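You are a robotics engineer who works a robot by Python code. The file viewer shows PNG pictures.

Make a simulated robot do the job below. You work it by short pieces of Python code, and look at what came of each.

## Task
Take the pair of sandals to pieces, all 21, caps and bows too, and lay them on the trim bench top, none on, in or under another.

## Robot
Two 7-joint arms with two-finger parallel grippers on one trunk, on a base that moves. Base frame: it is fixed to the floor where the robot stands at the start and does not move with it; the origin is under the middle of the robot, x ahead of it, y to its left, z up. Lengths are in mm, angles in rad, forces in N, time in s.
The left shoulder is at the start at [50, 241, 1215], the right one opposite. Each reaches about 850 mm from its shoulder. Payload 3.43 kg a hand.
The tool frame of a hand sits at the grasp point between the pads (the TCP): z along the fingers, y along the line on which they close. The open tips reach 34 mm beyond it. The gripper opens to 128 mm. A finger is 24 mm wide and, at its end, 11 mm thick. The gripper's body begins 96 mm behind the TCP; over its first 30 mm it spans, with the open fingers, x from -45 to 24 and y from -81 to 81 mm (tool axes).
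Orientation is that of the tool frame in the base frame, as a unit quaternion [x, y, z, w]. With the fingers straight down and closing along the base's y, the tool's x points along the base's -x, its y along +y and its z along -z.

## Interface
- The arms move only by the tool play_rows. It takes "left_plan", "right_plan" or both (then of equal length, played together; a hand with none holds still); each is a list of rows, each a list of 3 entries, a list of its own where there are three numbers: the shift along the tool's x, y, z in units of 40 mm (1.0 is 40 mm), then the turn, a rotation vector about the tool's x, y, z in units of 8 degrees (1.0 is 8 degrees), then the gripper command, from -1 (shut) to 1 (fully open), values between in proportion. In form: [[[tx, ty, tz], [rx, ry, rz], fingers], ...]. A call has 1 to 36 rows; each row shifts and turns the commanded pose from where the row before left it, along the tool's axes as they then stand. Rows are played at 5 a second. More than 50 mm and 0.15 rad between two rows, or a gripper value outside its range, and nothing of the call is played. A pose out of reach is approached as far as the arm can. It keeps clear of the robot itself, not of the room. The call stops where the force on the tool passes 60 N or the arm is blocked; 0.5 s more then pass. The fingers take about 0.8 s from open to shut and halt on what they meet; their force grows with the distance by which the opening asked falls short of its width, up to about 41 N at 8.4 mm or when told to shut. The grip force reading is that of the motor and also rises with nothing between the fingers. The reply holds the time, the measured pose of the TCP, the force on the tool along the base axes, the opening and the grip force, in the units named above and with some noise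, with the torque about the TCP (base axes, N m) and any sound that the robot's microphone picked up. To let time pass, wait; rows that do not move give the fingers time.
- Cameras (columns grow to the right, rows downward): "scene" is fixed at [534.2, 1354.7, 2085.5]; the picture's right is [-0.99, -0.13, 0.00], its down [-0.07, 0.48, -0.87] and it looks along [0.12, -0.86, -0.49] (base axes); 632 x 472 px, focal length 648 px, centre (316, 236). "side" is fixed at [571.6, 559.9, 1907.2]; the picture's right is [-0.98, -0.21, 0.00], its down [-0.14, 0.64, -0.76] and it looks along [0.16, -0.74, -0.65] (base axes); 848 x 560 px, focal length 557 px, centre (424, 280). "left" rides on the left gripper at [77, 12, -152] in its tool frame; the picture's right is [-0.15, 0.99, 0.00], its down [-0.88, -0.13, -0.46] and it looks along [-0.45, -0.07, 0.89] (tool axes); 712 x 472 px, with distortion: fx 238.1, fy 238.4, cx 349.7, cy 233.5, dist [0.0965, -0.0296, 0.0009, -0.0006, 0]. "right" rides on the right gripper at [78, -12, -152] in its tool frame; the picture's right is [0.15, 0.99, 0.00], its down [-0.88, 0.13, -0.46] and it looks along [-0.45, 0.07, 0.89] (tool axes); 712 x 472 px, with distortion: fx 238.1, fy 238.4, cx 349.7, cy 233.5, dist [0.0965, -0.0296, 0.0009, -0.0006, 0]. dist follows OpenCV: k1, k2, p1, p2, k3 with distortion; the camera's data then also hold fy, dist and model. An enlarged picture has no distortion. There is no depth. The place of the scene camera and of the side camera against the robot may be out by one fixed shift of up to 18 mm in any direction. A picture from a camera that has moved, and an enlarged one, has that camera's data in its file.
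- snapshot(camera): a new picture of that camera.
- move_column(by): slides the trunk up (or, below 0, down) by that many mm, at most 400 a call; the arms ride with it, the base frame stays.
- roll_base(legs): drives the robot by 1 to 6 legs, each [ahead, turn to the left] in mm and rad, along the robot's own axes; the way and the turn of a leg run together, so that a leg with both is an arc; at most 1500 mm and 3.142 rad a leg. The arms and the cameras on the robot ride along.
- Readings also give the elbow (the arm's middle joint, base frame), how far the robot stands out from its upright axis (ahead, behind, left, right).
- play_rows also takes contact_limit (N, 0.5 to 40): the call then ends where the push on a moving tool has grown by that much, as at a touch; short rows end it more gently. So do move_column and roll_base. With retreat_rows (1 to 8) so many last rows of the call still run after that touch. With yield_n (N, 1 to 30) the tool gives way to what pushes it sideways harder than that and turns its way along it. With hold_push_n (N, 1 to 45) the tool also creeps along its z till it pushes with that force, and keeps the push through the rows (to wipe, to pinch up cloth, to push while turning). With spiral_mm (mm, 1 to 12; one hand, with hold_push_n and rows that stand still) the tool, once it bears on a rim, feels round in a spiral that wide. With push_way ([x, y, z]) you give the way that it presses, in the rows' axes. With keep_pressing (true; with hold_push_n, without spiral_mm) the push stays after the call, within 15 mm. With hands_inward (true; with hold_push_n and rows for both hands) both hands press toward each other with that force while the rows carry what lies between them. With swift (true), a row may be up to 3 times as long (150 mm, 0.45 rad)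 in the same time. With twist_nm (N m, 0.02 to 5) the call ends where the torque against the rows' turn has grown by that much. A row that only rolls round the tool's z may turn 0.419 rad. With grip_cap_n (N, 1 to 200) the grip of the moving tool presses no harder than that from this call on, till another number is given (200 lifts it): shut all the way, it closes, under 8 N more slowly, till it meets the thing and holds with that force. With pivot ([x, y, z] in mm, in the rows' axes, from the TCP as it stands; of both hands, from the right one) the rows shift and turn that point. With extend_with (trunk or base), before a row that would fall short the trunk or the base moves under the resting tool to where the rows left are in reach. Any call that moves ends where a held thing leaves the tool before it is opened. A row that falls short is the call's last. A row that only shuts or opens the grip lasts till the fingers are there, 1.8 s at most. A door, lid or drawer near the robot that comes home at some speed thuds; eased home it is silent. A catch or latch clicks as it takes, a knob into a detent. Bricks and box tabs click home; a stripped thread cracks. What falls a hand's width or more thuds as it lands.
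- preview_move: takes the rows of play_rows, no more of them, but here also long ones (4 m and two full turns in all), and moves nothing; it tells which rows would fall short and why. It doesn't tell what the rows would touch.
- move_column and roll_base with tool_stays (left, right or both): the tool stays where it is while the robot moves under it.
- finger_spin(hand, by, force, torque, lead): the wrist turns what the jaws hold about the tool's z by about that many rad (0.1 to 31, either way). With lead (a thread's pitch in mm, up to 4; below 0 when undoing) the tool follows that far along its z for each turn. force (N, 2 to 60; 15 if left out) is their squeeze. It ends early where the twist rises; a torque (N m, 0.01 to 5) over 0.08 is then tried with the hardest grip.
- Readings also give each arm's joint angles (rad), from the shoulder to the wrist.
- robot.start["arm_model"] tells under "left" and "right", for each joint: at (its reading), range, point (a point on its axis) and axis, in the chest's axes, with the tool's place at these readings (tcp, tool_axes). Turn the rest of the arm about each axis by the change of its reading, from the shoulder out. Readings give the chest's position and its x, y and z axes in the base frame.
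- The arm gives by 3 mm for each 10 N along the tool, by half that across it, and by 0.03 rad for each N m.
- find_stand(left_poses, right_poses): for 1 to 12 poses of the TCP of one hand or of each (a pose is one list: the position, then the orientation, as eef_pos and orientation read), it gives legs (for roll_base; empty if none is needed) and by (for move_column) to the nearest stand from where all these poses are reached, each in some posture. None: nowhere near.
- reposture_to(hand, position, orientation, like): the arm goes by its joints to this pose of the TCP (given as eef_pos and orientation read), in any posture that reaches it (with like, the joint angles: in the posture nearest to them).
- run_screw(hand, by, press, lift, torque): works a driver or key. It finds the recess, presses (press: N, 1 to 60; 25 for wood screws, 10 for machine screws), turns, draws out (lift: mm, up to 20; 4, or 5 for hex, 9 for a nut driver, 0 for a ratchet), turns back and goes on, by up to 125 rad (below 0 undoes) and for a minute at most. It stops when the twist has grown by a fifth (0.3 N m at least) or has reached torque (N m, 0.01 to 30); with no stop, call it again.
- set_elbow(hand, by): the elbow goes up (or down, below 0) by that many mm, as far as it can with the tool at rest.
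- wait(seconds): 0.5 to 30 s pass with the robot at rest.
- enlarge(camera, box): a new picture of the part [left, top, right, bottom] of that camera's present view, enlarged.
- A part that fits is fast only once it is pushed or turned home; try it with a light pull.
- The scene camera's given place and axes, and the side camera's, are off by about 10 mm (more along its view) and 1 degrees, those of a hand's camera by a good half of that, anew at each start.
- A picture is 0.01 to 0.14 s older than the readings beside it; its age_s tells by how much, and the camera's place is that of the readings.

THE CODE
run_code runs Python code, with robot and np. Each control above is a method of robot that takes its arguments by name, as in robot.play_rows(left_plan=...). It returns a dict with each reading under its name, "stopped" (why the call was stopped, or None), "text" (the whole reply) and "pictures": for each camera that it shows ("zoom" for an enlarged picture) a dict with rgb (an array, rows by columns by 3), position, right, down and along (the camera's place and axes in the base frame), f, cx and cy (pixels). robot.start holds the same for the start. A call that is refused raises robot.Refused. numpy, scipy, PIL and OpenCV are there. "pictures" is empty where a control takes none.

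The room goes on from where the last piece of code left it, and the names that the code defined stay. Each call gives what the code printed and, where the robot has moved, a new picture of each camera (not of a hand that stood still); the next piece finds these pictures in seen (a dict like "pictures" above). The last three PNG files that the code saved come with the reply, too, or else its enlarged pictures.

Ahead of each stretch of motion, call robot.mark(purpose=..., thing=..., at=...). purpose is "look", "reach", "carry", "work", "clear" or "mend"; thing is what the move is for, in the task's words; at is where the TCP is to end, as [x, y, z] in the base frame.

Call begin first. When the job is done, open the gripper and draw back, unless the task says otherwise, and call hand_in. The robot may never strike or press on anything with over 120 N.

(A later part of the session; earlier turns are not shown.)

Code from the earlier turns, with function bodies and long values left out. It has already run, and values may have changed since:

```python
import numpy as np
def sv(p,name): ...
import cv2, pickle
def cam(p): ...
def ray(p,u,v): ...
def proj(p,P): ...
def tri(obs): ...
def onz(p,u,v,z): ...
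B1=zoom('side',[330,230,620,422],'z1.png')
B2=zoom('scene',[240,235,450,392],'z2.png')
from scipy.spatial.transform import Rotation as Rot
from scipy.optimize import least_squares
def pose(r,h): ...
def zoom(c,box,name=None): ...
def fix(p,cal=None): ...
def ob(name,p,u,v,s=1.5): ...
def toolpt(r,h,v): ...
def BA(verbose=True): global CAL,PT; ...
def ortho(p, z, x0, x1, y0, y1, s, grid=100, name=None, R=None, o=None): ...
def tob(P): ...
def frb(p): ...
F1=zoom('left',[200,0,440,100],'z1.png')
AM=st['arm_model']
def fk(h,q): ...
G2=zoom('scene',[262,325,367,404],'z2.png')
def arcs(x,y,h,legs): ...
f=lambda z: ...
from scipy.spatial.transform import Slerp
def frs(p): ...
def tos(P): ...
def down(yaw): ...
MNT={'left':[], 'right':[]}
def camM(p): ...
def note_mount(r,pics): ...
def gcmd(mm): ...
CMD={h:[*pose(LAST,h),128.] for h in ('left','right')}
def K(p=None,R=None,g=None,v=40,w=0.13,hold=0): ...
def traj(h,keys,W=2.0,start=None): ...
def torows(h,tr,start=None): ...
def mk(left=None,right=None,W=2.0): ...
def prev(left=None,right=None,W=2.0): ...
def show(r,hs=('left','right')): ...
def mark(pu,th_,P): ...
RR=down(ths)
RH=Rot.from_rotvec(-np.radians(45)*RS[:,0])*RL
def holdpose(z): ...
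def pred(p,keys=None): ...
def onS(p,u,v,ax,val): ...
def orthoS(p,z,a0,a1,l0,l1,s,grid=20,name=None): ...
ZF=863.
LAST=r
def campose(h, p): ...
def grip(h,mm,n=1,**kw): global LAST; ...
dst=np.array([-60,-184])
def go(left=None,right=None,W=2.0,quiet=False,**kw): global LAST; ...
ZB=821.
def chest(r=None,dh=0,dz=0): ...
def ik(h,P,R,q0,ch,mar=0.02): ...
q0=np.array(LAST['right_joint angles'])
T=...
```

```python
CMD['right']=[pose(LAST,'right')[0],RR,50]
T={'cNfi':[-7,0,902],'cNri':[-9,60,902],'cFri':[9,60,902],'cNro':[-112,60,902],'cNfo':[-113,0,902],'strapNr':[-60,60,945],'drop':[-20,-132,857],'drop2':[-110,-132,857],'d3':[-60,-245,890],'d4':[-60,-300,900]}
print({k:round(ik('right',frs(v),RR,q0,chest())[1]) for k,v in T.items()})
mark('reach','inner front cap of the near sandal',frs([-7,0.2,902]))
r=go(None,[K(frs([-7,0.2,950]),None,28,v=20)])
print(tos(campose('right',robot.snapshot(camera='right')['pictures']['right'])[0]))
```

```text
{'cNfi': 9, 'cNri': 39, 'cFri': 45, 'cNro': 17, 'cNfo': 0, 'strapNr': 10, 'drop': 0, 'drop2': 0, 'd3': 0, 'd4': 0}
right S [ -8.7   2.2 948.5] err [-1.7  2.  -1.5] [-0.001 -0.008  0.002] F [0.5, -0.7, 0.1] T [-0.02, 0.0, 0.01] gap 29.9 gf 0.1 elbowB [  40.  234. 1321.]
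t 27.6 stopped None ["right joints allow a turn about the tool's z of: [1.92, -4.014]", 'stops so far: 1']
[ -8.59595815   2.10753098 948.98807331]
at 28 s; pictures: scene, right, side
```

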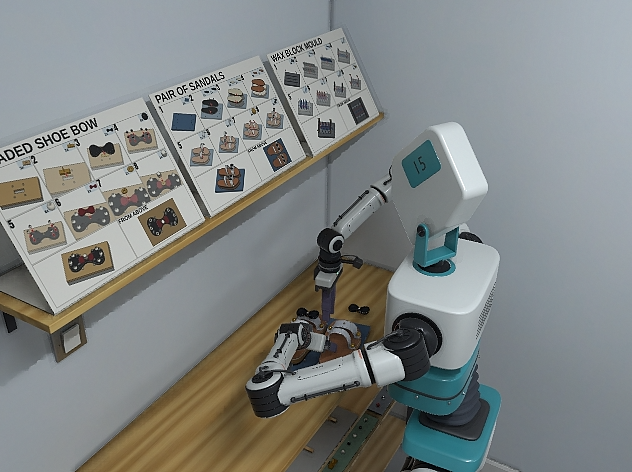

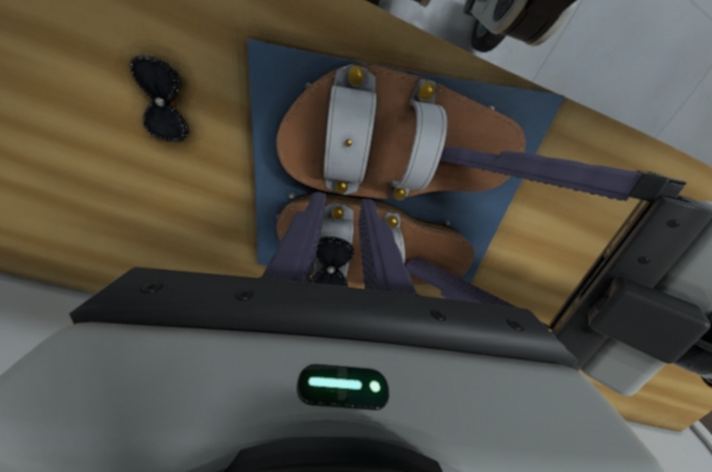

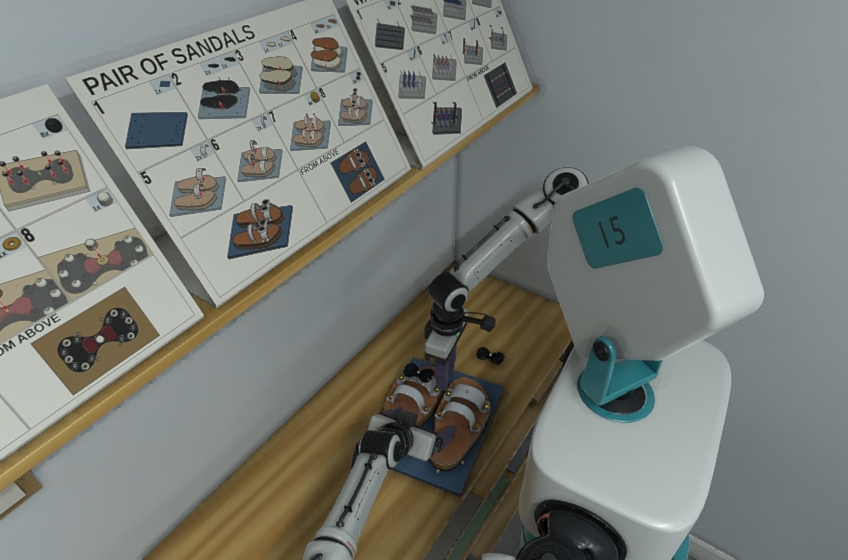

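```python
print('wall/baseboard',[tob(onz(fix(F1),u,v,z)).round(0) for u,v,z in [(70,300,0),(68,450,0),(27,300,90)]])
print('wall',tob(tri([(fix(B1),368,30),(fix(B2),261,10)])[0]).round(0))
qb1=np.array([2.0,0.5,-2.2,1.9,1.8,-1.0,1.0])
T={'bowF':[60.5,0,936],'cFro':[113,60,902],'cFro_up':[113,60,965],'cNfi':[-7,0,902],'cNri':[-9,60,902],'cNro':[-112,60,902],'cNro_up':[-112,60,950],'cNfo':[-113,0,902],'cNfo_up':[-113,0,940],'drop':[100,-132,857],'drop2':[-110,-132,857],'d3':[60,-245,890],'d4':[-60,-300,900]}
for dh in (0.12,0.15,0.18):
    print(dh,{k:round(ik('right',frs(v),RR,qb1,chest(dh=dh))[1]) for k,v in T.items()})
dh=0.15; ch=chest(dh=dh); C,A=ch
qn=np.array(LAST['right_joint angles'])
for s,e in [([0,-100,1050],[40,-60,1030]),([0,-170,1050],[20,-120,1030])]:
    qa,ea,_=ik('right',frs(s),RR,qn,ch)
    for seed in (qb1,np.array([1.9,0.4,-1.6,1.8,2.0,-1.6,1.0]),np.array([1.4,0.6,1.5,1.8,-2.0,-1.6,1.0])):
        qe,ee,_=ik('right',frs(e),RR,seed,ch)
        print('start',qa.round(2),round(ea),'end',qe.round(2),round(ee))
        for t in np.linspace(0,1,7):
            tc,Rm,Pj=fk('right',qa+(qe-qa)*t)
            print('   tcpB',tob(A@tc+C).round(0),'elbow',tob(A@Pj[3]+C).round(0),'wrist',tob(A@Pj[5]+C).round(0))
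```

```text
wall/baseboard [array([-318.,    3.,    0.]), array([-104.,    6.,   -0.]), array([-304.,  -16.,   90.])]
wall [486. -90. 822.]
0.12 {'bowF': 0, 'cFro': 0, 'cFro_up': 0, 'cNfi': 0, 'cNri': 0, 'cNro': 0, 'cNro_up': 0, 'cNfo': 0, 'cNfo_up': 0, 'drop': 0, 'drop2': 0, 'd3': 0, 'd4': 0}
0.15 {'bowF': 0, 'cFro': 0, 'cFro_up': 0, 'cNfi': 0, 'cNri': 0, 'cNro': 0, 'cNro_up': 0, 'cNfo': 0, 'cNfo_up': 0, 'drop': 0, 'drop2': 0, 'd3': 0, 'd4': 0}
0.18 {'bowF': 0, 'cFro': 0, 'cFro_up': 0, 'cNfi': 0, 'cNri': 0, 'cNro': 0, 'cNro_up': 0, 'cNfo': 0, 'cNfo_up': 0, 'drop': 0, 'drop2': 0, 'd3': 0, 'd4': 0}
start [-0.78  1.99  0.87  1.97  1.86 -1.49  0.73] 0 end [ 2.25  0.95 -2.28  1.86  1.91 -1.36  0.76] 0
   tcpB [ 183.  377. 1050.] elbow [ -11.  148. 1303.] wrist [ 183.  377. 1286.]
   tcpB [ 178.  305. 1046.] elbow [ -72.  111. 1286.] wrist [ 173.  285. 1281.]
   tcpB [ 169.  304. 1016.] elbow [ -94.   95. 1234.] wrist [ 168.  242. 1243.]
   tcpB [171. 362. 990.] elbow [ -69.  103. 1189.] wrist [ 184.  266. 1205.]
   tcpB [175. 433. 987.] elbow [ -15.  130. 1185.] wrist [ 205.  334. 1199.]
   tcpB [185. 464. 997.] elbow [  30.  164. 1235.] wrist [ 214.  401. 1223.]
   tcpB [ 214.  424. 1030.] elbow [  31.  193. 1324.] wrist [ 214.  424. 1266.]
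start [-0.78  1.99  0.87  1.97  1.86 -1.49  0.73] 0 end [ 1.85  1.05 -1.75  1.86  1.72 -1.59  0.82] 0
   tcpB [ 183.  377. 1050.] elbow [ -11.  148. 1303.] wrist [ 183.  377. 1286.]
   tcpB [ 181.  302. 1053.] elbow [ -66.  114. 1290.] wrist [ 175.  295. 1289.]
   tcpB [ 171.  281. 1030.] elbow [ -93.   97. 1246.] wrist [ 167.  247. 1264.]
   tcpB [ 172.  311. 1004.] elbow [ -81.   98. 1200.] wrist [ 177.  249. 1232.]
   tcpB [181. 367. 993.] elbow [ -40.  117. 1178.] wrist [ 198.  297. 1218.]
   tcpB [ 194.  415. 1002.] elbow [  10.  147. 1197.] wrist [ 213.  366. 1233.]
   tcpB [ 214.  424. 1030.] elbow [  42.  179. 1256.] wrist [ 214.  424. 1266.]
start [-0.78  1.99  0.87  1.97  1.86 -1.49  0.73] 0 end [ 2.95  0.56  2.55  2.49 -0.66 -0.21  2.98] 164
   tcpB [ 183.  377. 1050.] elbow [ -11.  148. 1303.] wrist [ 183.  377. 1286.]
   tcpB [ 235.  352. 1425.] elbow [ -91.  104. 1284.] wrist [  14.  299. 1487.]
   tcpB [ -96.  192. 1672.] elbow [-107.   91. 1215.] wrist [-221.  199. 1471.]
   tcpB [-459.   22. 1439.] elbow [ -50.  113. 1176.] wrist [-331.  138. 1279.]
   tcpB [-417.   16.  993.] elbow [  22.  156. 1223.] wrist [-248.  148. 1091.]
   tcpB [-85. 172. 828.] elbow [  28.  203. 1343.] wrist [ -73.  212. 1061.]
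   tcpB [143. 340. 983.] elbow [ -75.  239. 1461.] wrist [  29.  289. 1183.]
start [-0.79  1.83  0.9   1.88  1.78 -1.61  0.53] 0 end [ 2.3   1.15 -2.29  1.89  1.83 -1.45  0.64] 0
   tcpB [ 198.  309. 1050.] elbow [ -38.  122. 1270.] wrist [ 198.  309. 1286.]
   tcpB [ 182.  267. 1039.] elbow [ -78.  103. 1257.] wrist [ 182.  252. 1275.]
   tcpB [ 173.  274. 1013.] elbow [ -91.   95. 1223.] wrist [ 177.  231. 1245.]
   tcpB [175. 320. 992.] elbow [ -72.  102. 1194.] wrist [ 187.  253. 1218.]
   tcpB [182. 371. 989.] elbow [ -35.  118. 1195.] wrist [ 202.  302. 1214.]
   tcpB [ 192.  392. 1002.] elbow [  -4.  137. 1232.] wrist [ 209.  349. 1233.]
   tcpB [ 207.  362. 1030.] elbow [  -5.  150. 1296.] wrist [ 207.  362. 1266.]
start [-0.79  1.83  0.9   1.88  1.78 -1.61  0.53] 0 end [ 1.85  1.23 -1.74  1.89  1.69 -1.64  0.68] 0
   tcpB [ 198.  309. 1050.] elbow [ -38.  122. 1270.] wrist [ 198.  309. 1286.]
   tcpB [ 185.  264. 1046.] elbow [ -74.  105. 1260.] wrist [ 183.  259. 1282.]
   tcpB [ 174.  255. 1027.] elbow [ -91.   96. 1232.] wrist [ 175.  233. 1262.]
   tcpB [ 174.  280. 1008.] elbow [ -82.   98. 1203.] wrist [ 180.  239. 1240.]
   tcpB [ 182.  321. 1000.] elbow [ -54.  109. 1189.] wrist [ 194.  274. 1231.]
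   tcpB [ 193.  354. 1008.] elbow [ -20.  126. 1203.] wrist [ 205.  321. 1241.]
   tcpB [ 207.  362. 1030.] elbow [   2.  143. 1243.] wrist [ 207.  362. 1266.]
start [-0.79  1.83  0.9   1.88  1.78 -1.61  0.53] 0 end [ 2.95  0.48  2.55  2.38 -0.57 -0.    2.98] 128
   tcpB [ 198.  309. 1050.] elbow [ -38.  122. 1270.] wrist [ 198.  309. 1286.]
   tcpB [ 251.  263. 1414.] elbow [ -97.   95. 1239.] wrist [  26.  231. 1478.]
   tcpB [ -69.   94. 1644.] elbow [ -89.   98. 1177.] wrist [-201.  138. 1453.]
   tcpB [-410.  -59. 1408.] elbow [ -21.  131. 1158.] wrist [-301.   90. 1262.]
   tcpB [-363.  -38.  987.] elbow [  47.  180. 1226.] wrist [-210.  113. 1085.]
   tcpB [-56. 132. 841.] elbow [  39.  226. 1358.] wrist [ -37.  188. 1069.]
   tcpB [150. 293. 989.] elbow [ -78.  260. 1474.] wrist [  57.  274. 1205.]
at 28 s; pictures: none, as the robot has not moved
```

```python
Cb=np.array([351,62,0.]); Rz=Rot.from_euler('z',-0.15)
pre=Rz.apply(frs([0,-100,1050])-Cb)+Cb
CMD['right']=[campose('right',robot.snapshot(camera='right')['pictures']['right'])[0],RR,28]
CMD['left']=[holdpose(ZF),RH,112]
mark('mend','right arm posture, to reach the far bow and caps',frs([0,-100,1050]))
KL=[K(holdpose(ZF+16),v=6)]; KR=[K(CMD['right'][0]+[0,0,25],v=25),K(pre,Rz*RR,50,v=35)]
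prev(KL,KR)
r=go(KL,KR)
r=robot.roll_base(legs=[[0,0.15]],tool_stays='left'); LAST=r; print(r['text'])
```

```text
rows 8
every row is in reach
left S [  2.  121.3 896.6] err [  2.   -2.2 -14.9] [-0.016  0.003 -0.002] F [0.5, 0.9, 10.8] T [-0.13, 0.15, 0.0] gap 113.2 gf 0.2 elbowB [  -6. 1030. 1123.]
right S [ -52.6 -156.  1047.9] err [ 1.   1.1 -2.1] [-0.001 -0.008 -0.004] F [0.4, -0.7, -0.3] T [0.03, -0.02, -0.02] gap 53.0 gf 0.0 elbowB [ -84.  116. 1309.]
t 30.1 stopped None ["left joints allow a turn about the tool's z of: [6.283, -3.316]", "right joints allow a turn about the tool's z of: [2.269, -3.665]", 'stops so far: 1']
time_s: 32.3
left_eef_pos: [730.6, -119.5, 895.9]
left_orientation: [0.71, 0.586, -0.302, 0.249]
left_contact_force: [0.9, 0.2, 10.2]
left_torque: [-0.16, 0.08, 0.01]
left_finger_gap: 113.2
left_grasp_force: 0.0
left_joint angles: [1.232, 0.384, -1.653, 1.705, 1.508, -0.639, -0.389]
left_elbow: [730.5, 337.1, 1114.4]
right_eef_pos: [689.2, -337.9, 1048.4]
right_orientation: [0.094, 0.996, 0.002, 0.0]
right_contact_force: [0.3, 0.9, 0.7]
right_torque: [-0.02, -0.01, -0.01]
right_finger_gap: 50.1
right_grasp_force: 0.1
right_joint angles: [-0.75, 2.002, 0.819, 1.979, 1.869, -1.464, 0.721]
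right_elbow: [421.0, -473.9, 1310.5]
trunk travel left (down, up): [-385.0, 16.0]
robot x, y, heading: [353.4, 59.9, -0.163]
stands out: [478.0, 280.0, 396.0, 588.0]
chest position: [352.3, 63.0, 1214.7]
chest axes: [[0.9859, -0.1675, 0.0006], [0.1675, 0.9859, -0.0003], [-0.0006, 0.0004, 1.0]]
stops so far: 1
at 32 s; pictures: scene, right, left, side
```

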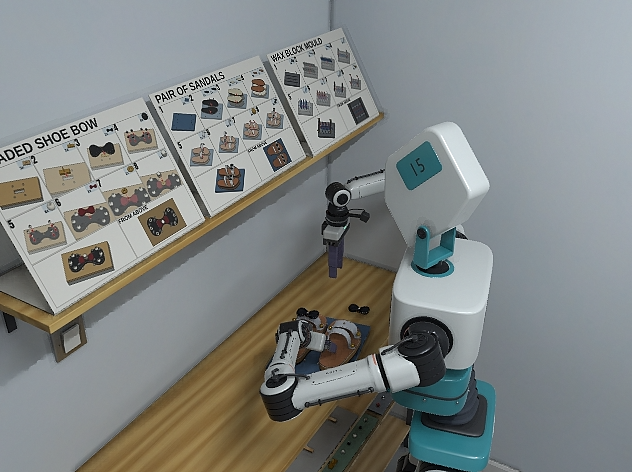

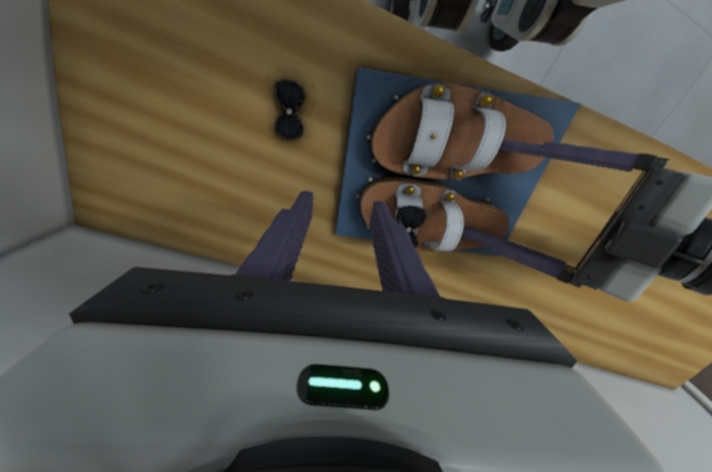

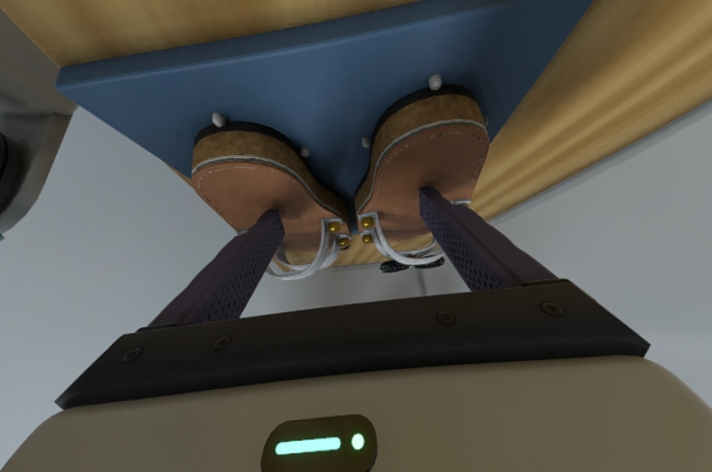

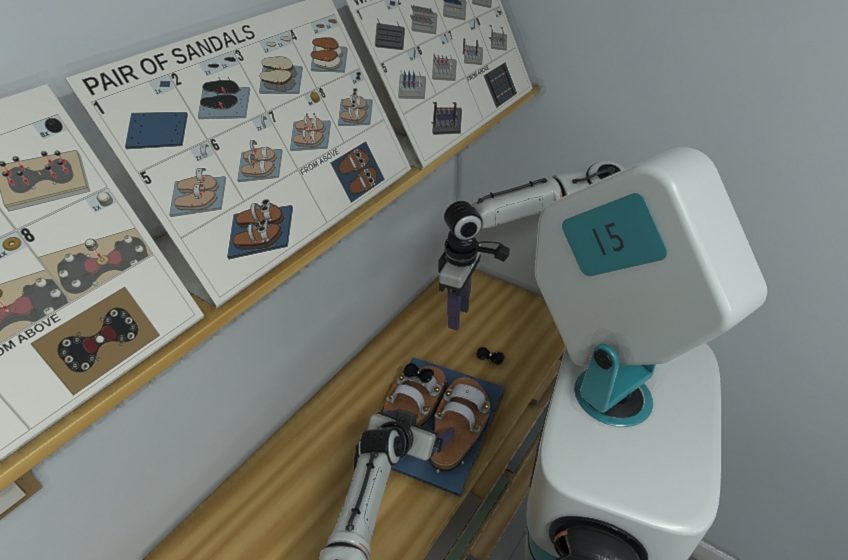

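```python
ch=chest(); C,A=ch; qa=np.array(LAST['right_joint angles'])
e=[55,-30,1030]
qe,ee,_=ik('right',frs(e),RR,np.array([1.9,0.4,-1.7,1.8,2.0,-1.5,1.0]),ch); print(qe.round(2),ee)
ok=True
for t in np.linspace(0,1,9):
    tc,Rm,Pj=fk('right',qa+(qe-qa)*t); tip=tc+Rm[:,2]*34
    eb=tob(A@Pj[3]+C); tp=A@tip+C
    print('tipS',tos(tp).round(0),'elbow',eb.round(0),'wrist',tob(A@Pj[5]+C).round(0))
    ok&= eb[1]>85 and tp[2]>945
if ok and ee<1:
    mark('mend','right arm posture, to reach the far bow and caps',frs(e))
    r=robot.reposture_to(hand='right',position=[float(x) for x in frs(e)],orientation=[float(x) for x in RR.as_quat()],like=[float(x) for x in qe]); LAST=r
    CMD['right']=[frs(e),RR,50]; show(r); print(r['right_joint angles'])
```

```text
[ 1.91  0.94 -1.85  1.81  1.76 -1.52  0.86] 0.0008021782699943199
tipS [ 1.000e+00 -9.900e+01  1.015e+03] elbow [ -10.  149. 1310.] wrist [ 184.  377. 1285.]
tipS [ -10. -158. 1018.] elbow [ -55.  120. 1299.] wrist [ 179.  308. 1288.]
tipS [ -22. -181. 1004.] elbow [ -84.  101. 1267.] wrist [ 172.  258. 1271.]
tipS [ -23. -168.  981.] elbow [ -90.   95. 1226.] wrist [ 173.  240. 1243.]
tipS [ -13. -129.  962.] elbow [ -71.  102. 1190.] wrist [ 186.  255. 1216.]
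tipS [  3. -79. 956.] elbow [ -35.  120. 1173.] wrist [ 205.  298. 1205.]
tipS [ 19. -35. 960.] elbow [   8.  146. 1181.] wrist [ 220.  357. 1213.]
tipS [ 35. -16. 972.] elbow [  44.  175. 1217.] wrist [ 225.  414. 1235.]
tipS [ 55. -30. 996.] elbow [  61.  204. 1276.] wrist [ 223.  457. 1266.]
left S [7.000e-01 1.224e+02 8.962e+02] err [  0.7  -1.2 -15.3] [-0.02   0.003  0.003] F [0.8, 1.1, 0.5] T [0.0, 0.06, -0.02] gap 113.2 gf 0.0 elbowB [ -36. 1019. 1116.]
right S [  55.5  -29.4 1029.5] err [ 0.5  0.6 -0.5] [ 0.002 -0.004 -0.002] F [-0.2, -0.6, 0.2] T [0.03, 0.0, 0.01] gap 50.1 gf 0.0 elbowB [  62.  201. 1262.]
t 38.2 stopped None ['stops so far: 1']
[1.843, 0.949, -1.754, 1.815, 1.731, -1.567, 0.878]
at 38 s; pictures: scene, right, side
```

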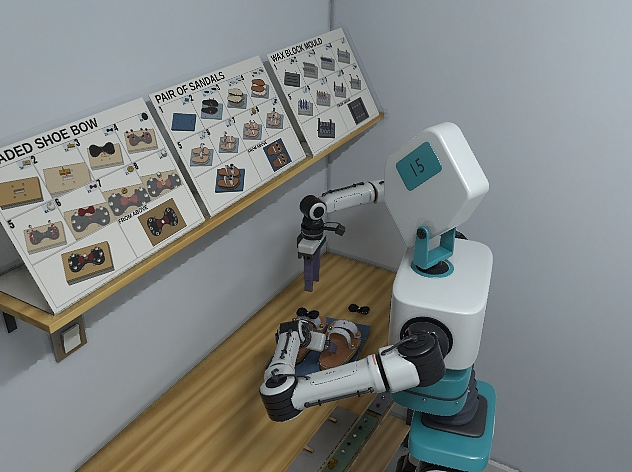

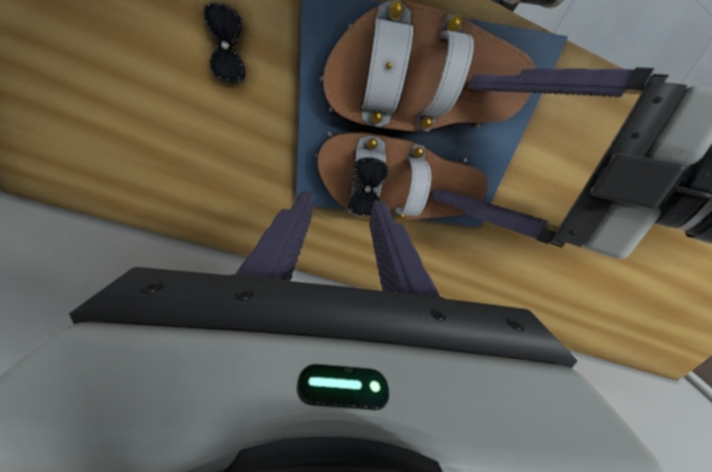

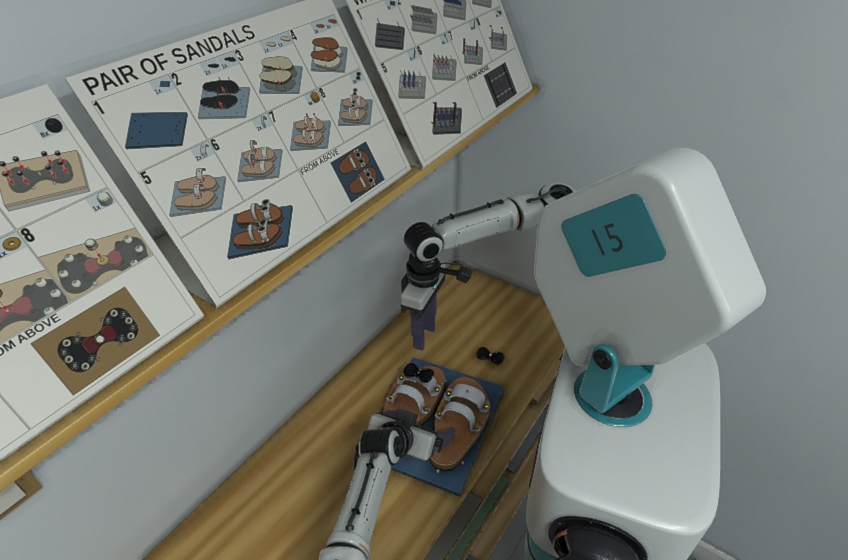

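```python
mark('work','sandals (hold them down)',holdpose(ZF))
P,R=pose(LAST,'left'); pw=[float(x) for x in R.inv().apply([0,0,-1])]
r=robot.play_rows(left_plan=[[[0,0,0],[0,0,0],gcmd(112)]]*5,hold_push_n=30,push_way=pw,keep_pressing=True); LAST=r; show(r)
def goldblobs(p,minA=60):
    im=np.asarray(p['rgb']).astype(np.float32); R_,G_,B_=im[...,0],im[...,1],im[...,2]
    m=((B_<0.30*G_+2)&(G_>0.6*R_)&(R_>25)).astype(np.uint8)
    m=cv2.morphologyEx(m,cv2.MORPH_OPEN,np.ones((3,3),np.uint8))
    cs,_=cv2.findContours(m,cv2.RETR_EXTERNAL,cv2.CHAIN_APPROX_NONE); out=[]
    for c in cs:
        h=cv2.convexHull(c); A=cv2.contourArea(h)
        if A<minA: continue
        M=cv2.moments(h); out.append((M['m10']/M['m00']+.5,M['m01']/M['m00']+.5,np.sqrt(A/np.pi)))
    return out
L1=zoom('right',[340,0,490,235],'z1.png')
for u,v,rad in goldblobs(L1): print(round(u,1),round(v,1),round(rad,1),onS(L1,u,v,2,870.6))
pred(L1,['bowF','cN_fo','cN_ro','cN_fi','cN_ri','cF_fi','cF_ri','cF_ro'])
```

```text
left S [  2.3 118.8 896.2] err [  2.3  -4.7 -15.3] [-0.059  0.011  0.006] F [0.5, 1.1, 27.8] T [-0.39, 0.47, -0.02] gap 113.2 gf 0.0 elbowB [ -40. 1023. 1108.]
right S [  54.2  -29.5 1031.7] err [-0.8  0.5  1.7] [ 0.001 -0.006 -0.002] F [-0.1, -0.4, 0.7] T [-0.02, 0.0, 0.01] gap 50.1 gf 0.0 elbowB [  62.  201. 1262.]
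t 39.4 stopped None ["left joints allow a turn about the tool's z of: [2.443, -3.491]", 'stops so far: 1']
327.0 439.8 5.6 [108.8  59.7 870.6]
361.2 305.6 8.1 [ 19.1  59.1 870.6]
264.5 287.0 8.1 [ 16.9  -0.9 870.6]
377.1 245.9 9.1 [-14.4  59.3 870.6]
274.0 232.9 9.0 [-12.6  -0.9 870.6]
428.1 54.2 12.2 [-102.8   59.7  870.6]
310.3 28.0 11.3 [-1.042e+02 -6.000e-01  8.706e+02]
{'bowF': (260, 378), 'cN_fo': (313, 23), 'cN_ro': (430, 50), 'cN_fi': (276, 231), 'cN_ri': (379, 244), 'cF_fi': (268, 284), 'cF_ri': (363, 302), 'cF_ro': (328, 435)}
at 39 s; pictures: scene, left, side, z1.png
```

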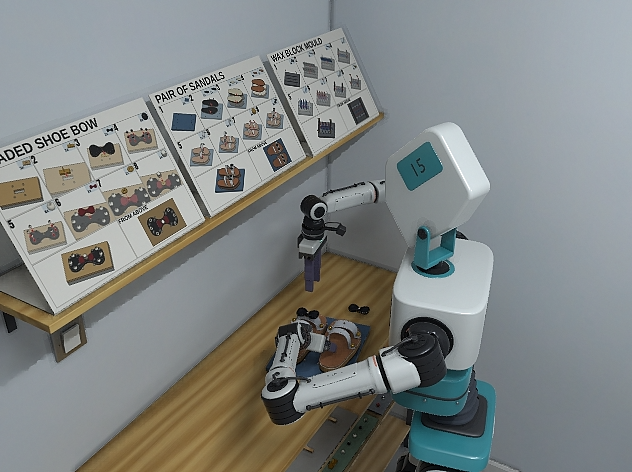

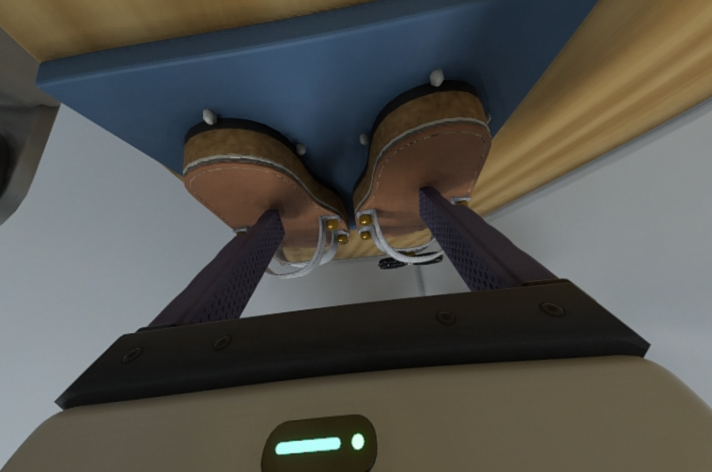

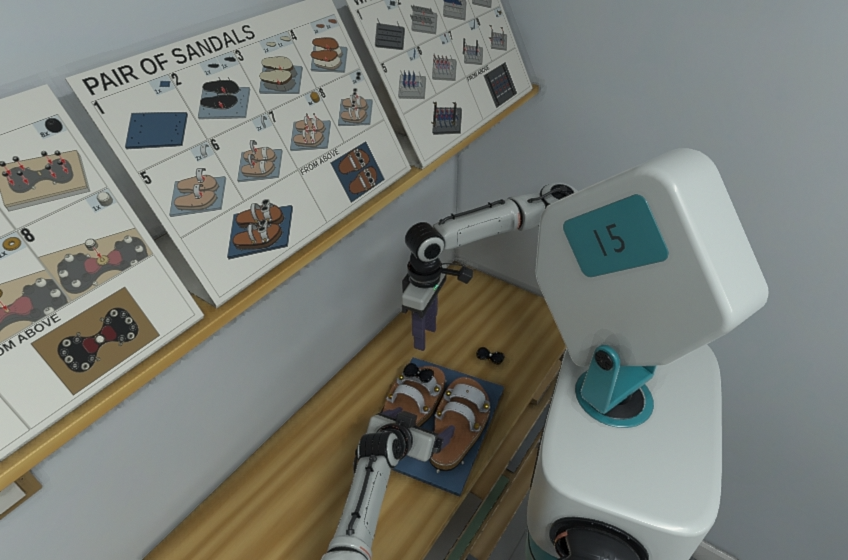

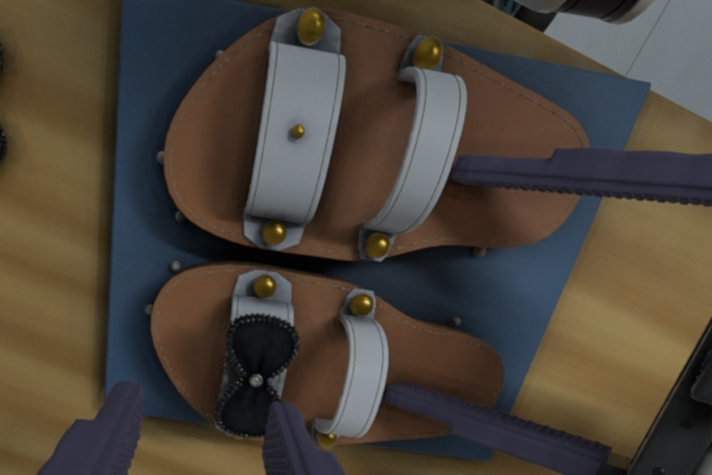

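```python
def chk(left=None,right=None,W=2.0):
    t=robot.preview_move(**mk(left,right,W)[1])['text']
    if 'every row is in reach' not in t: raise RuntimeError(t)
def gog(left=None,right=None,W=2.0,**kw):
    chk(left,right,W); return go(left,right,W,**kw)
mark('reach','bow of the far sandal',frs([62,0.2,936]))
r=gog(None,[K(frs([62.5,0,965]),v=30),K(frs([62.5,0,935.5]),v=14)])
L1=zoom('right',[255,85,455,285],'z1.png')
for u,v,rad in goldblobs(L1): print(round(u,1),round(v,1),round(rad,1),onS(L1,u,v,2,870.6))
pred(L1,['bowF'])
print(tos(campose('right',L1)[0]))
L2=zoom('left',[315,195,475,305],'z2.png')
for u,v,rad in goldblobs(L2): print(round(u,1),round(v,1),round(rad,1),onS(L2,u,v,1,60),onS(L2,u,v,1,0))
```

```text
right S [6.250e+01 7.000e-01 9.358e+02] err [0.  0.7 0.3] [ 0.001 -0.006 -0.002] F [0.2, -0.6, 0.3] T [0.01, -0.01, 0.04] gap 50.1 gf 0.0 elbowB [  87.  228. 1233.]
t 41.6 stopped None ["right joints allow a turn about the tool's z of: [1.92, -3.84]", 'stops so far: 1']
498.5 169.4 15.3 [ 16.1  59.  870.6]
341.5 139.3 15.2 [ 13.8  -1.1 870.6]
523.2 73.1 17.2 [-17.   58.9 870.6]
353.6 51.1 17.4 [-15.3  -1.  870.6]
{'bowF': (330, 299)}
[ 6.06662288e+01 -1.83666530e-01  9.35171413e+02]
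130.1 184.7 19.1 [ -8.6  60.  885.7] [-15.    0.  870.8]
232.9 170.4 19.3 [ 14.2  60.  885.5] [ 14.1   0.  870.6]
86.2 124.1 24.9 [-17.1  60.  870.4] [-25.7   0.  851.4]
233.0 103.4 24.6 [ 16.2  60.  870.3] [ 16.6   0.  851.2]
644.2 35.2 16.0 [106.6  60.  867.6] [131.5   0.  847.8]
at 42 s; pictures: scene, right, side, z1.png, z2.png
```

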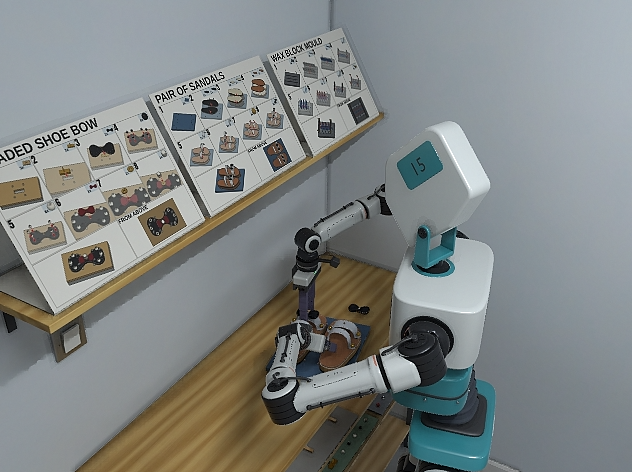

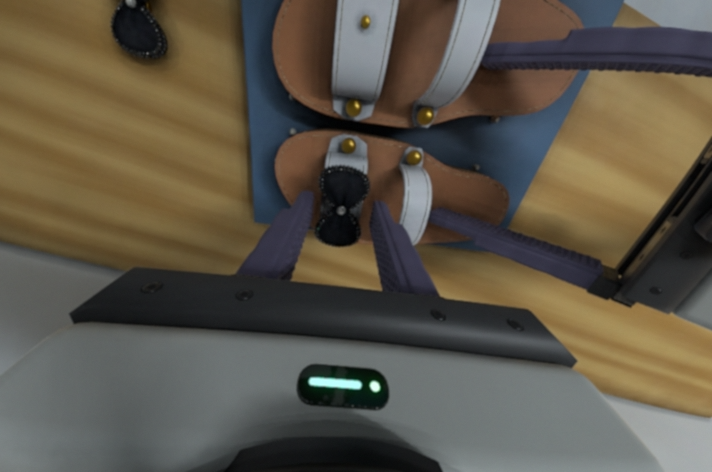

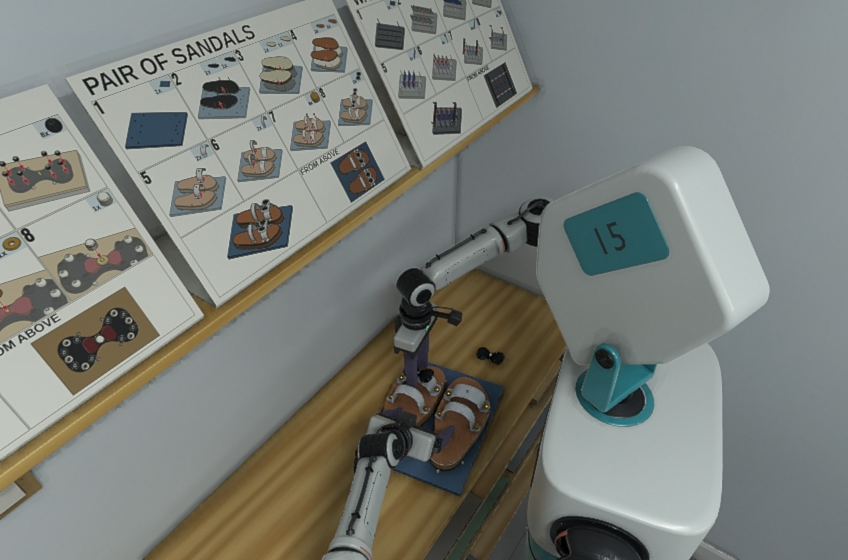

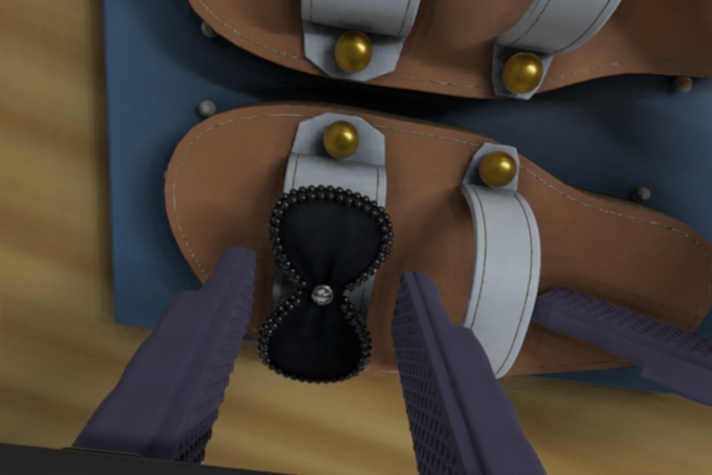

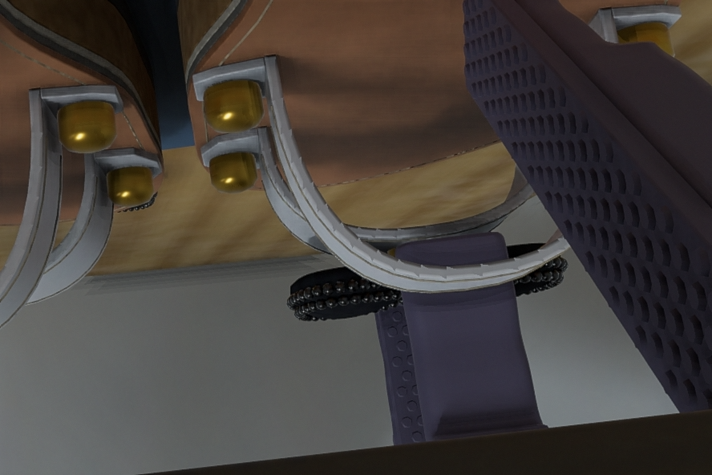

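```python
mark('work','bow of the far sandal',frs([61.5,0,950]))
r=grip('right',0,grip_cap_n=28); show(r,['right'])
r=gog(None,[K(frs([62,0,944]),v=4)],W=1,contact_limit=18)
assert not r['stopped'] and r['right_finger_gap']>25
dst=[50,-184]
mark('carry','bow of the far sandal',frs([*dst,858]))
r=gog(None,[K(frs([62,0,960]),v=15),K(frs([54,-130,940]),v=40),K(frs([*dst,895]),v=35),K(frs([*dst,866]),v=18),K(frs([*dst,858.3]),v=5)])
```

```text
right S [6.270e+01 9.000e-01 9.358e+02] err [0.2 0.9 0.3] [-0.006 -0.003 -0.004] F [-0.6, -0.7, 0.3] T [0.0, 0.0, -0.03] gap 34.3 gf 24.3 elbowB [  87.  227. 1233.]
t 43.3 stopped None ["right joints allow a turn about the tool's z of: [1.92, -3.84]", 'stops so far: 1']
right S [ 6.100e+01 -1.000e-01  9.449e+02] err [-1.  -0.1  0.9] [-0.004 -0.004 -0.004] F [-0.7, 0.3, -0.9] T [-0.02, -0.03, 0.0] gap 34.3 gf 24.3 elbowB [  85.  228. 1237.]
t 44.4 stopped None ["right joints allow a turn about the tool's z of: [2.094, -3.84]", 'heard: pop', 'stops so far: 1']
right S [  50.8 -184.1  859.2] err [ 0.8 -0.1  0.9] [-0.004 -0.004 -0.002] F [-0.1, 0.7, -0.3] T [0.02, 0.01, -0.02] gap 34.3 gf 24.3 elbowB [  20.  149. 1203.]
t 47.3 stopped None ["right joints allow a turn about the tool's z of: [2.443, -3.316]", 'stops so far: 1']
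at 47 s; pictures: scene, right, side
```

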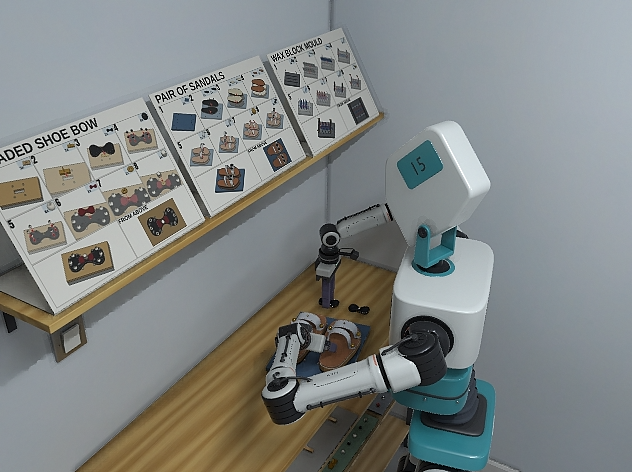

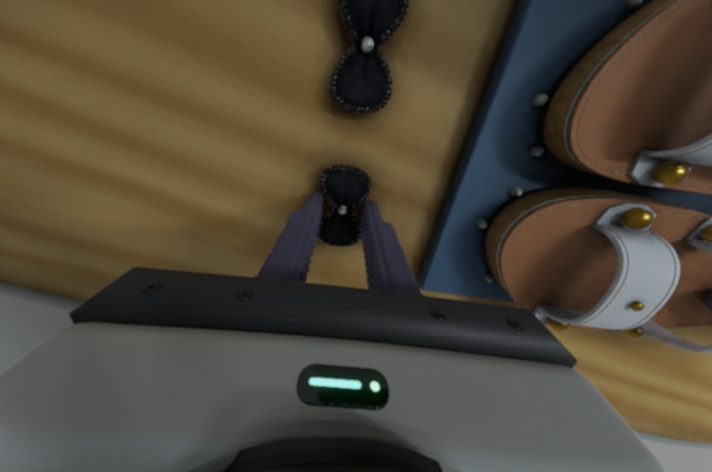

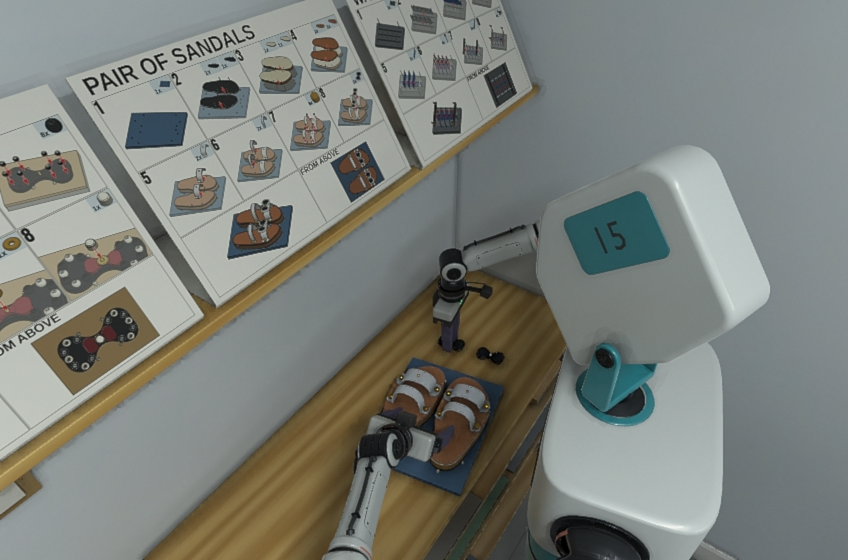

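```python
mark('clear','bow of the far sandal',frs([*dst,885]))
r=grip('right',50)
mark('reach','inner front cap of the far sandal',frs([7.5,-0.5,902]))
r=gog(None,[K(frs([*dst,890]),v=20),K(frs([10,-70,940]),None,28,v=40),K(frs([7.5,-0.5,938]),v=30),K(frs([7.5,-0.5,918]),v=12)])
def camcmd(p,h):
    # the picture with its camera placed by the commanded position (less noisy than the readings)
    q=dict(p); t=np.mean([m[0] for m in MNT[h]],0); Rm=Rot.concatenate([m[1] for m in MNT[h]]).mean()
    R=Rot.from_matrix(camM(p))*Rm.inv(); q['position']=CMD[h][0]+R.apply(t); return q
L1=zoom('right',[275,115,435,275],'z1.png')
for u,v,rad in goldblobs(L1): print(round(u,1),round(v,1),round(rad,1),onS(camcmd(L1,'right'),u,v,2,870.6))
L2=zoom('left',[300,200,420,300],'z2.png')
for u,v,rad in goldblobs(L2): print(round(u,1),round(v,1),round(rad,1),onS(L2,u,v,1,60),onS(L2,u,v,1,0))
```

```text
right S [  8.   -1.5 919.1] err [ 0.5 -1.   1.1] [ 0.     0.002 -0.004] F [0.0, -0.8, 0.1] T [0.01, 0.02, -0.01] gap 28.4 gf 0.1 elbowB [  68.  204. 1227.]
t 50.5 stopped None ["right joints allow a turn about the tool's z of: [1.92, -4.014]", 'stops so far: 1']
298.2 458.4 5.9 [ 82.1   1.7 870.6]
506.7 311.7 17.7 [ 17.1  60.6 870.6]
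318.6 280.7 18.3 [1.490e+01 2.000e-01 8.706e+02]
533.8 211.0 19.3 [-15.9  60.6 870.6]
331.4 188.9 19.6 [-1.400e+01  2.000e-01  8.706e+02]
355.7 24.3 9.9 [-5.830e+01  6.000e-01  8.706e+02]
587.2 252.9 7.4 [ 50.8  60.  908.4] [ 60.7   0.  899.6]
270.3 179.2 21.3 [ -8.7  60.  885.7] [-15.    0.  870.7]
382.9 164.2 21.7 [ 14.1  60.  885.6] [ 14.    0.  870.7]
223.1 112.6 27.1 [-16.9  60.  870.4] [-25.5   0.  851.3]
382.4 90.0 26.3 [ 16.   60.  870.2] [ 16.4   0.  851.1]
at 50 s; pictures: scene, right, side, z1.png, z2.png
```

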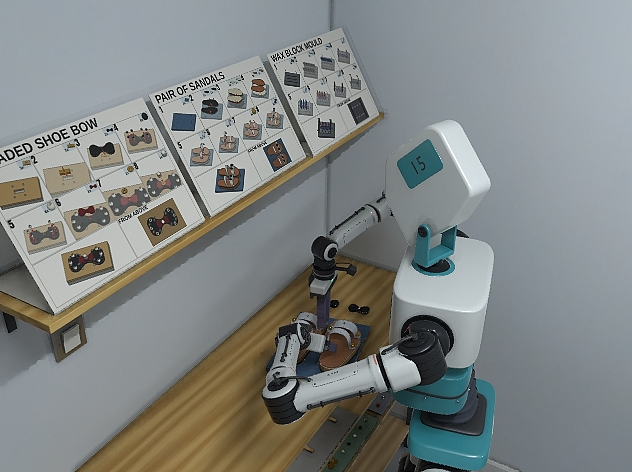

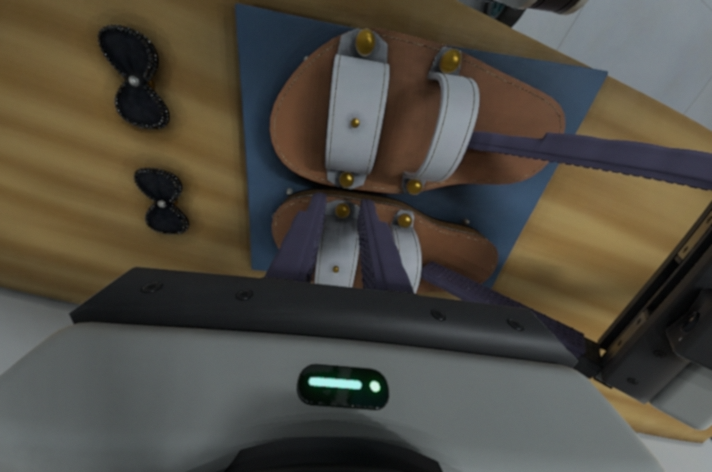

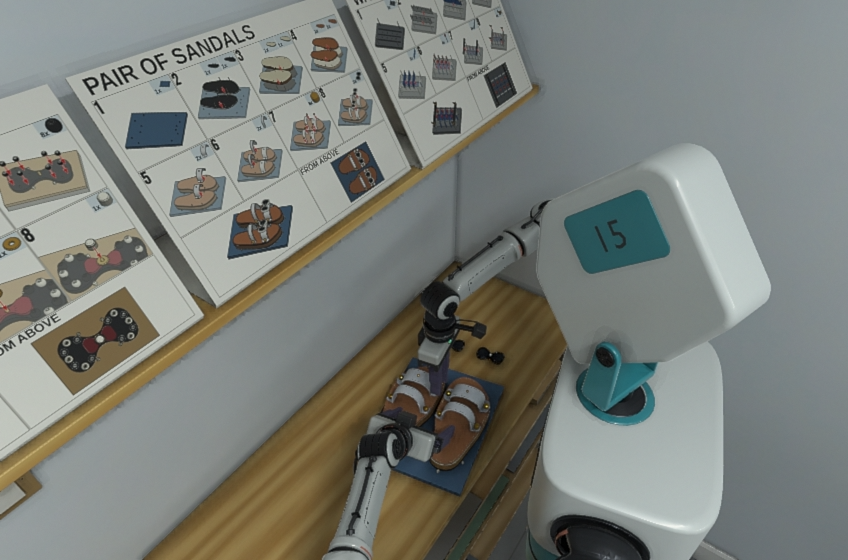

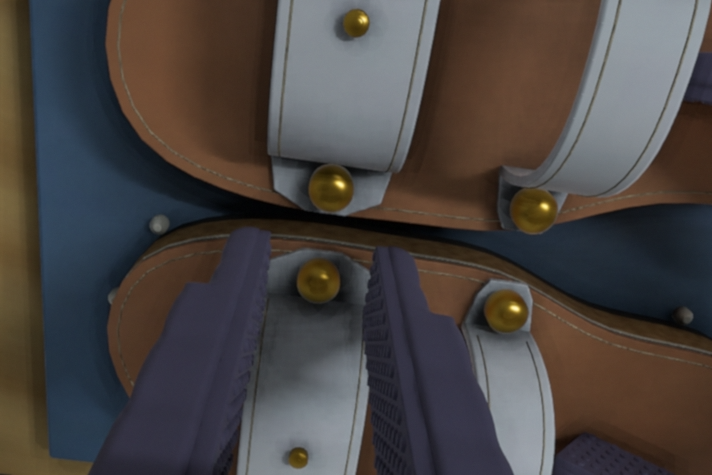

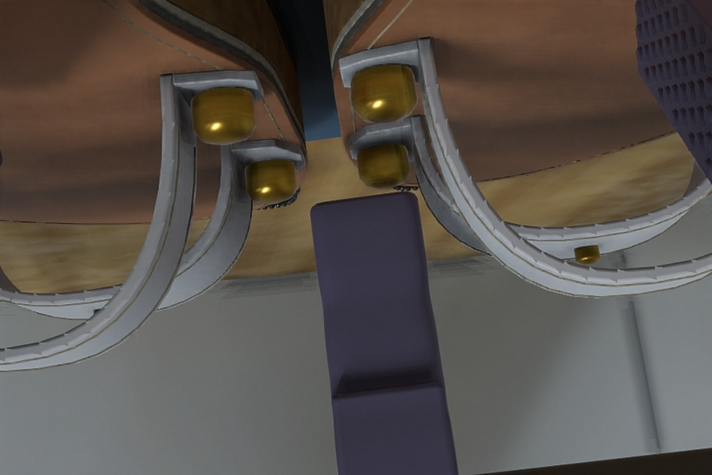

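```python
e1,e2=onS(L2,310.5,207,1,22),onS(L2,418,194,1,22); print(e1,e2,(e1+e2)/2)
c=(e1+e2)/2; da=c[0]-7.5+0.4; dz=c[2]-884; print('offsets',da,dz)
if abs(da)<1.5 and abs(dz)<1.5:
    ZC=902.0
    r=gog(None,[K(frs([7.6,0,ZC]),v=7)],W=1)
    L2=zoom('left',[300,200,420,300],'z2.png')
    if abs(r['right_contact_force'][2])<3:
        mark('work','inner front cap of the far sandal',frs([7.6,0,916]))
        r=grip('right',0,grip_cap_n=200); show(r,['right'])
        r=gog(None,[K(frs([7.6,0,ZC+9]),v=4)],W=1,contact_limit=22); show(r,['left'])
        L3=zoom('left',[300,200,420,300],'z3.png')
```

```text
[ -4.   22.  884.1] [ 21.2  22.  884.3] [  8.6  22.  884.2]
offsets 1.4999999999999996 0.20000000000004547
right S [ 9.300e+00 -9.000e-01  9.011e+02] err [ 1.7 -0.9 -0.9] [ 0.     0.002 -0.004] F [0.8, 0.3, 0.1] T [0.0, 0.0, -0.03] gap 28.4 gf 0.0 elbowB [  72.  208. 1218.]
t 51.4 stopped None ["right joints allow a turn about the tool's z of: [1.92, -4.014]", 'stops so far: 1']
right S [ 9.100e+00 -7.000e-01  9.011e+02] err [ 1.5 -0.7 -0.9] [-0.002  0.002 -0.004] F [-0.6, -1.4, -0.5] T [-0.02, -0.02, -0.02] gap 12.0 gf 41.2 elbowB [  75.  208. 1219.]
t 52.2 stopped None ["right joints allow a turn about the tool's z of: [1.92, -4.014]", 'stops so far: 1']
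right S [8.000e+00 6.000e-01 9.112e+02] err [0.4 0.6 0.2] [-0.002  0.002 -0.004] F [-1.3, 1.2, 0.2] T [-0.01, 0.02, 0.03] gap 12.0 gf 40.9 elbowB [  70.  202. 1221.]
t 53.3 stopped None ["right joints allow a turn about the tool's z of: [1.92, -4.014]", 'heard: pop', 'stops so far: 1']
left S [  2.5 118.7 896.1] err [  2.5  -4.9 -15.4] [-0.06   0.011  0.004] F [-0.4, 0.7, 29.2] T [-0.44, 0.48, -0.02] gap 113.2 gf 0.0 elbowB [ -43. 1021. 1109.]
t 53.3 stopped None ["right joints allow a turn about the tool's z of: [1.92, -4.014]", 'heard: pop', 'stops so far: 1']
at 53 s; pictures: scene, right, side, z2.png, z3.png
```

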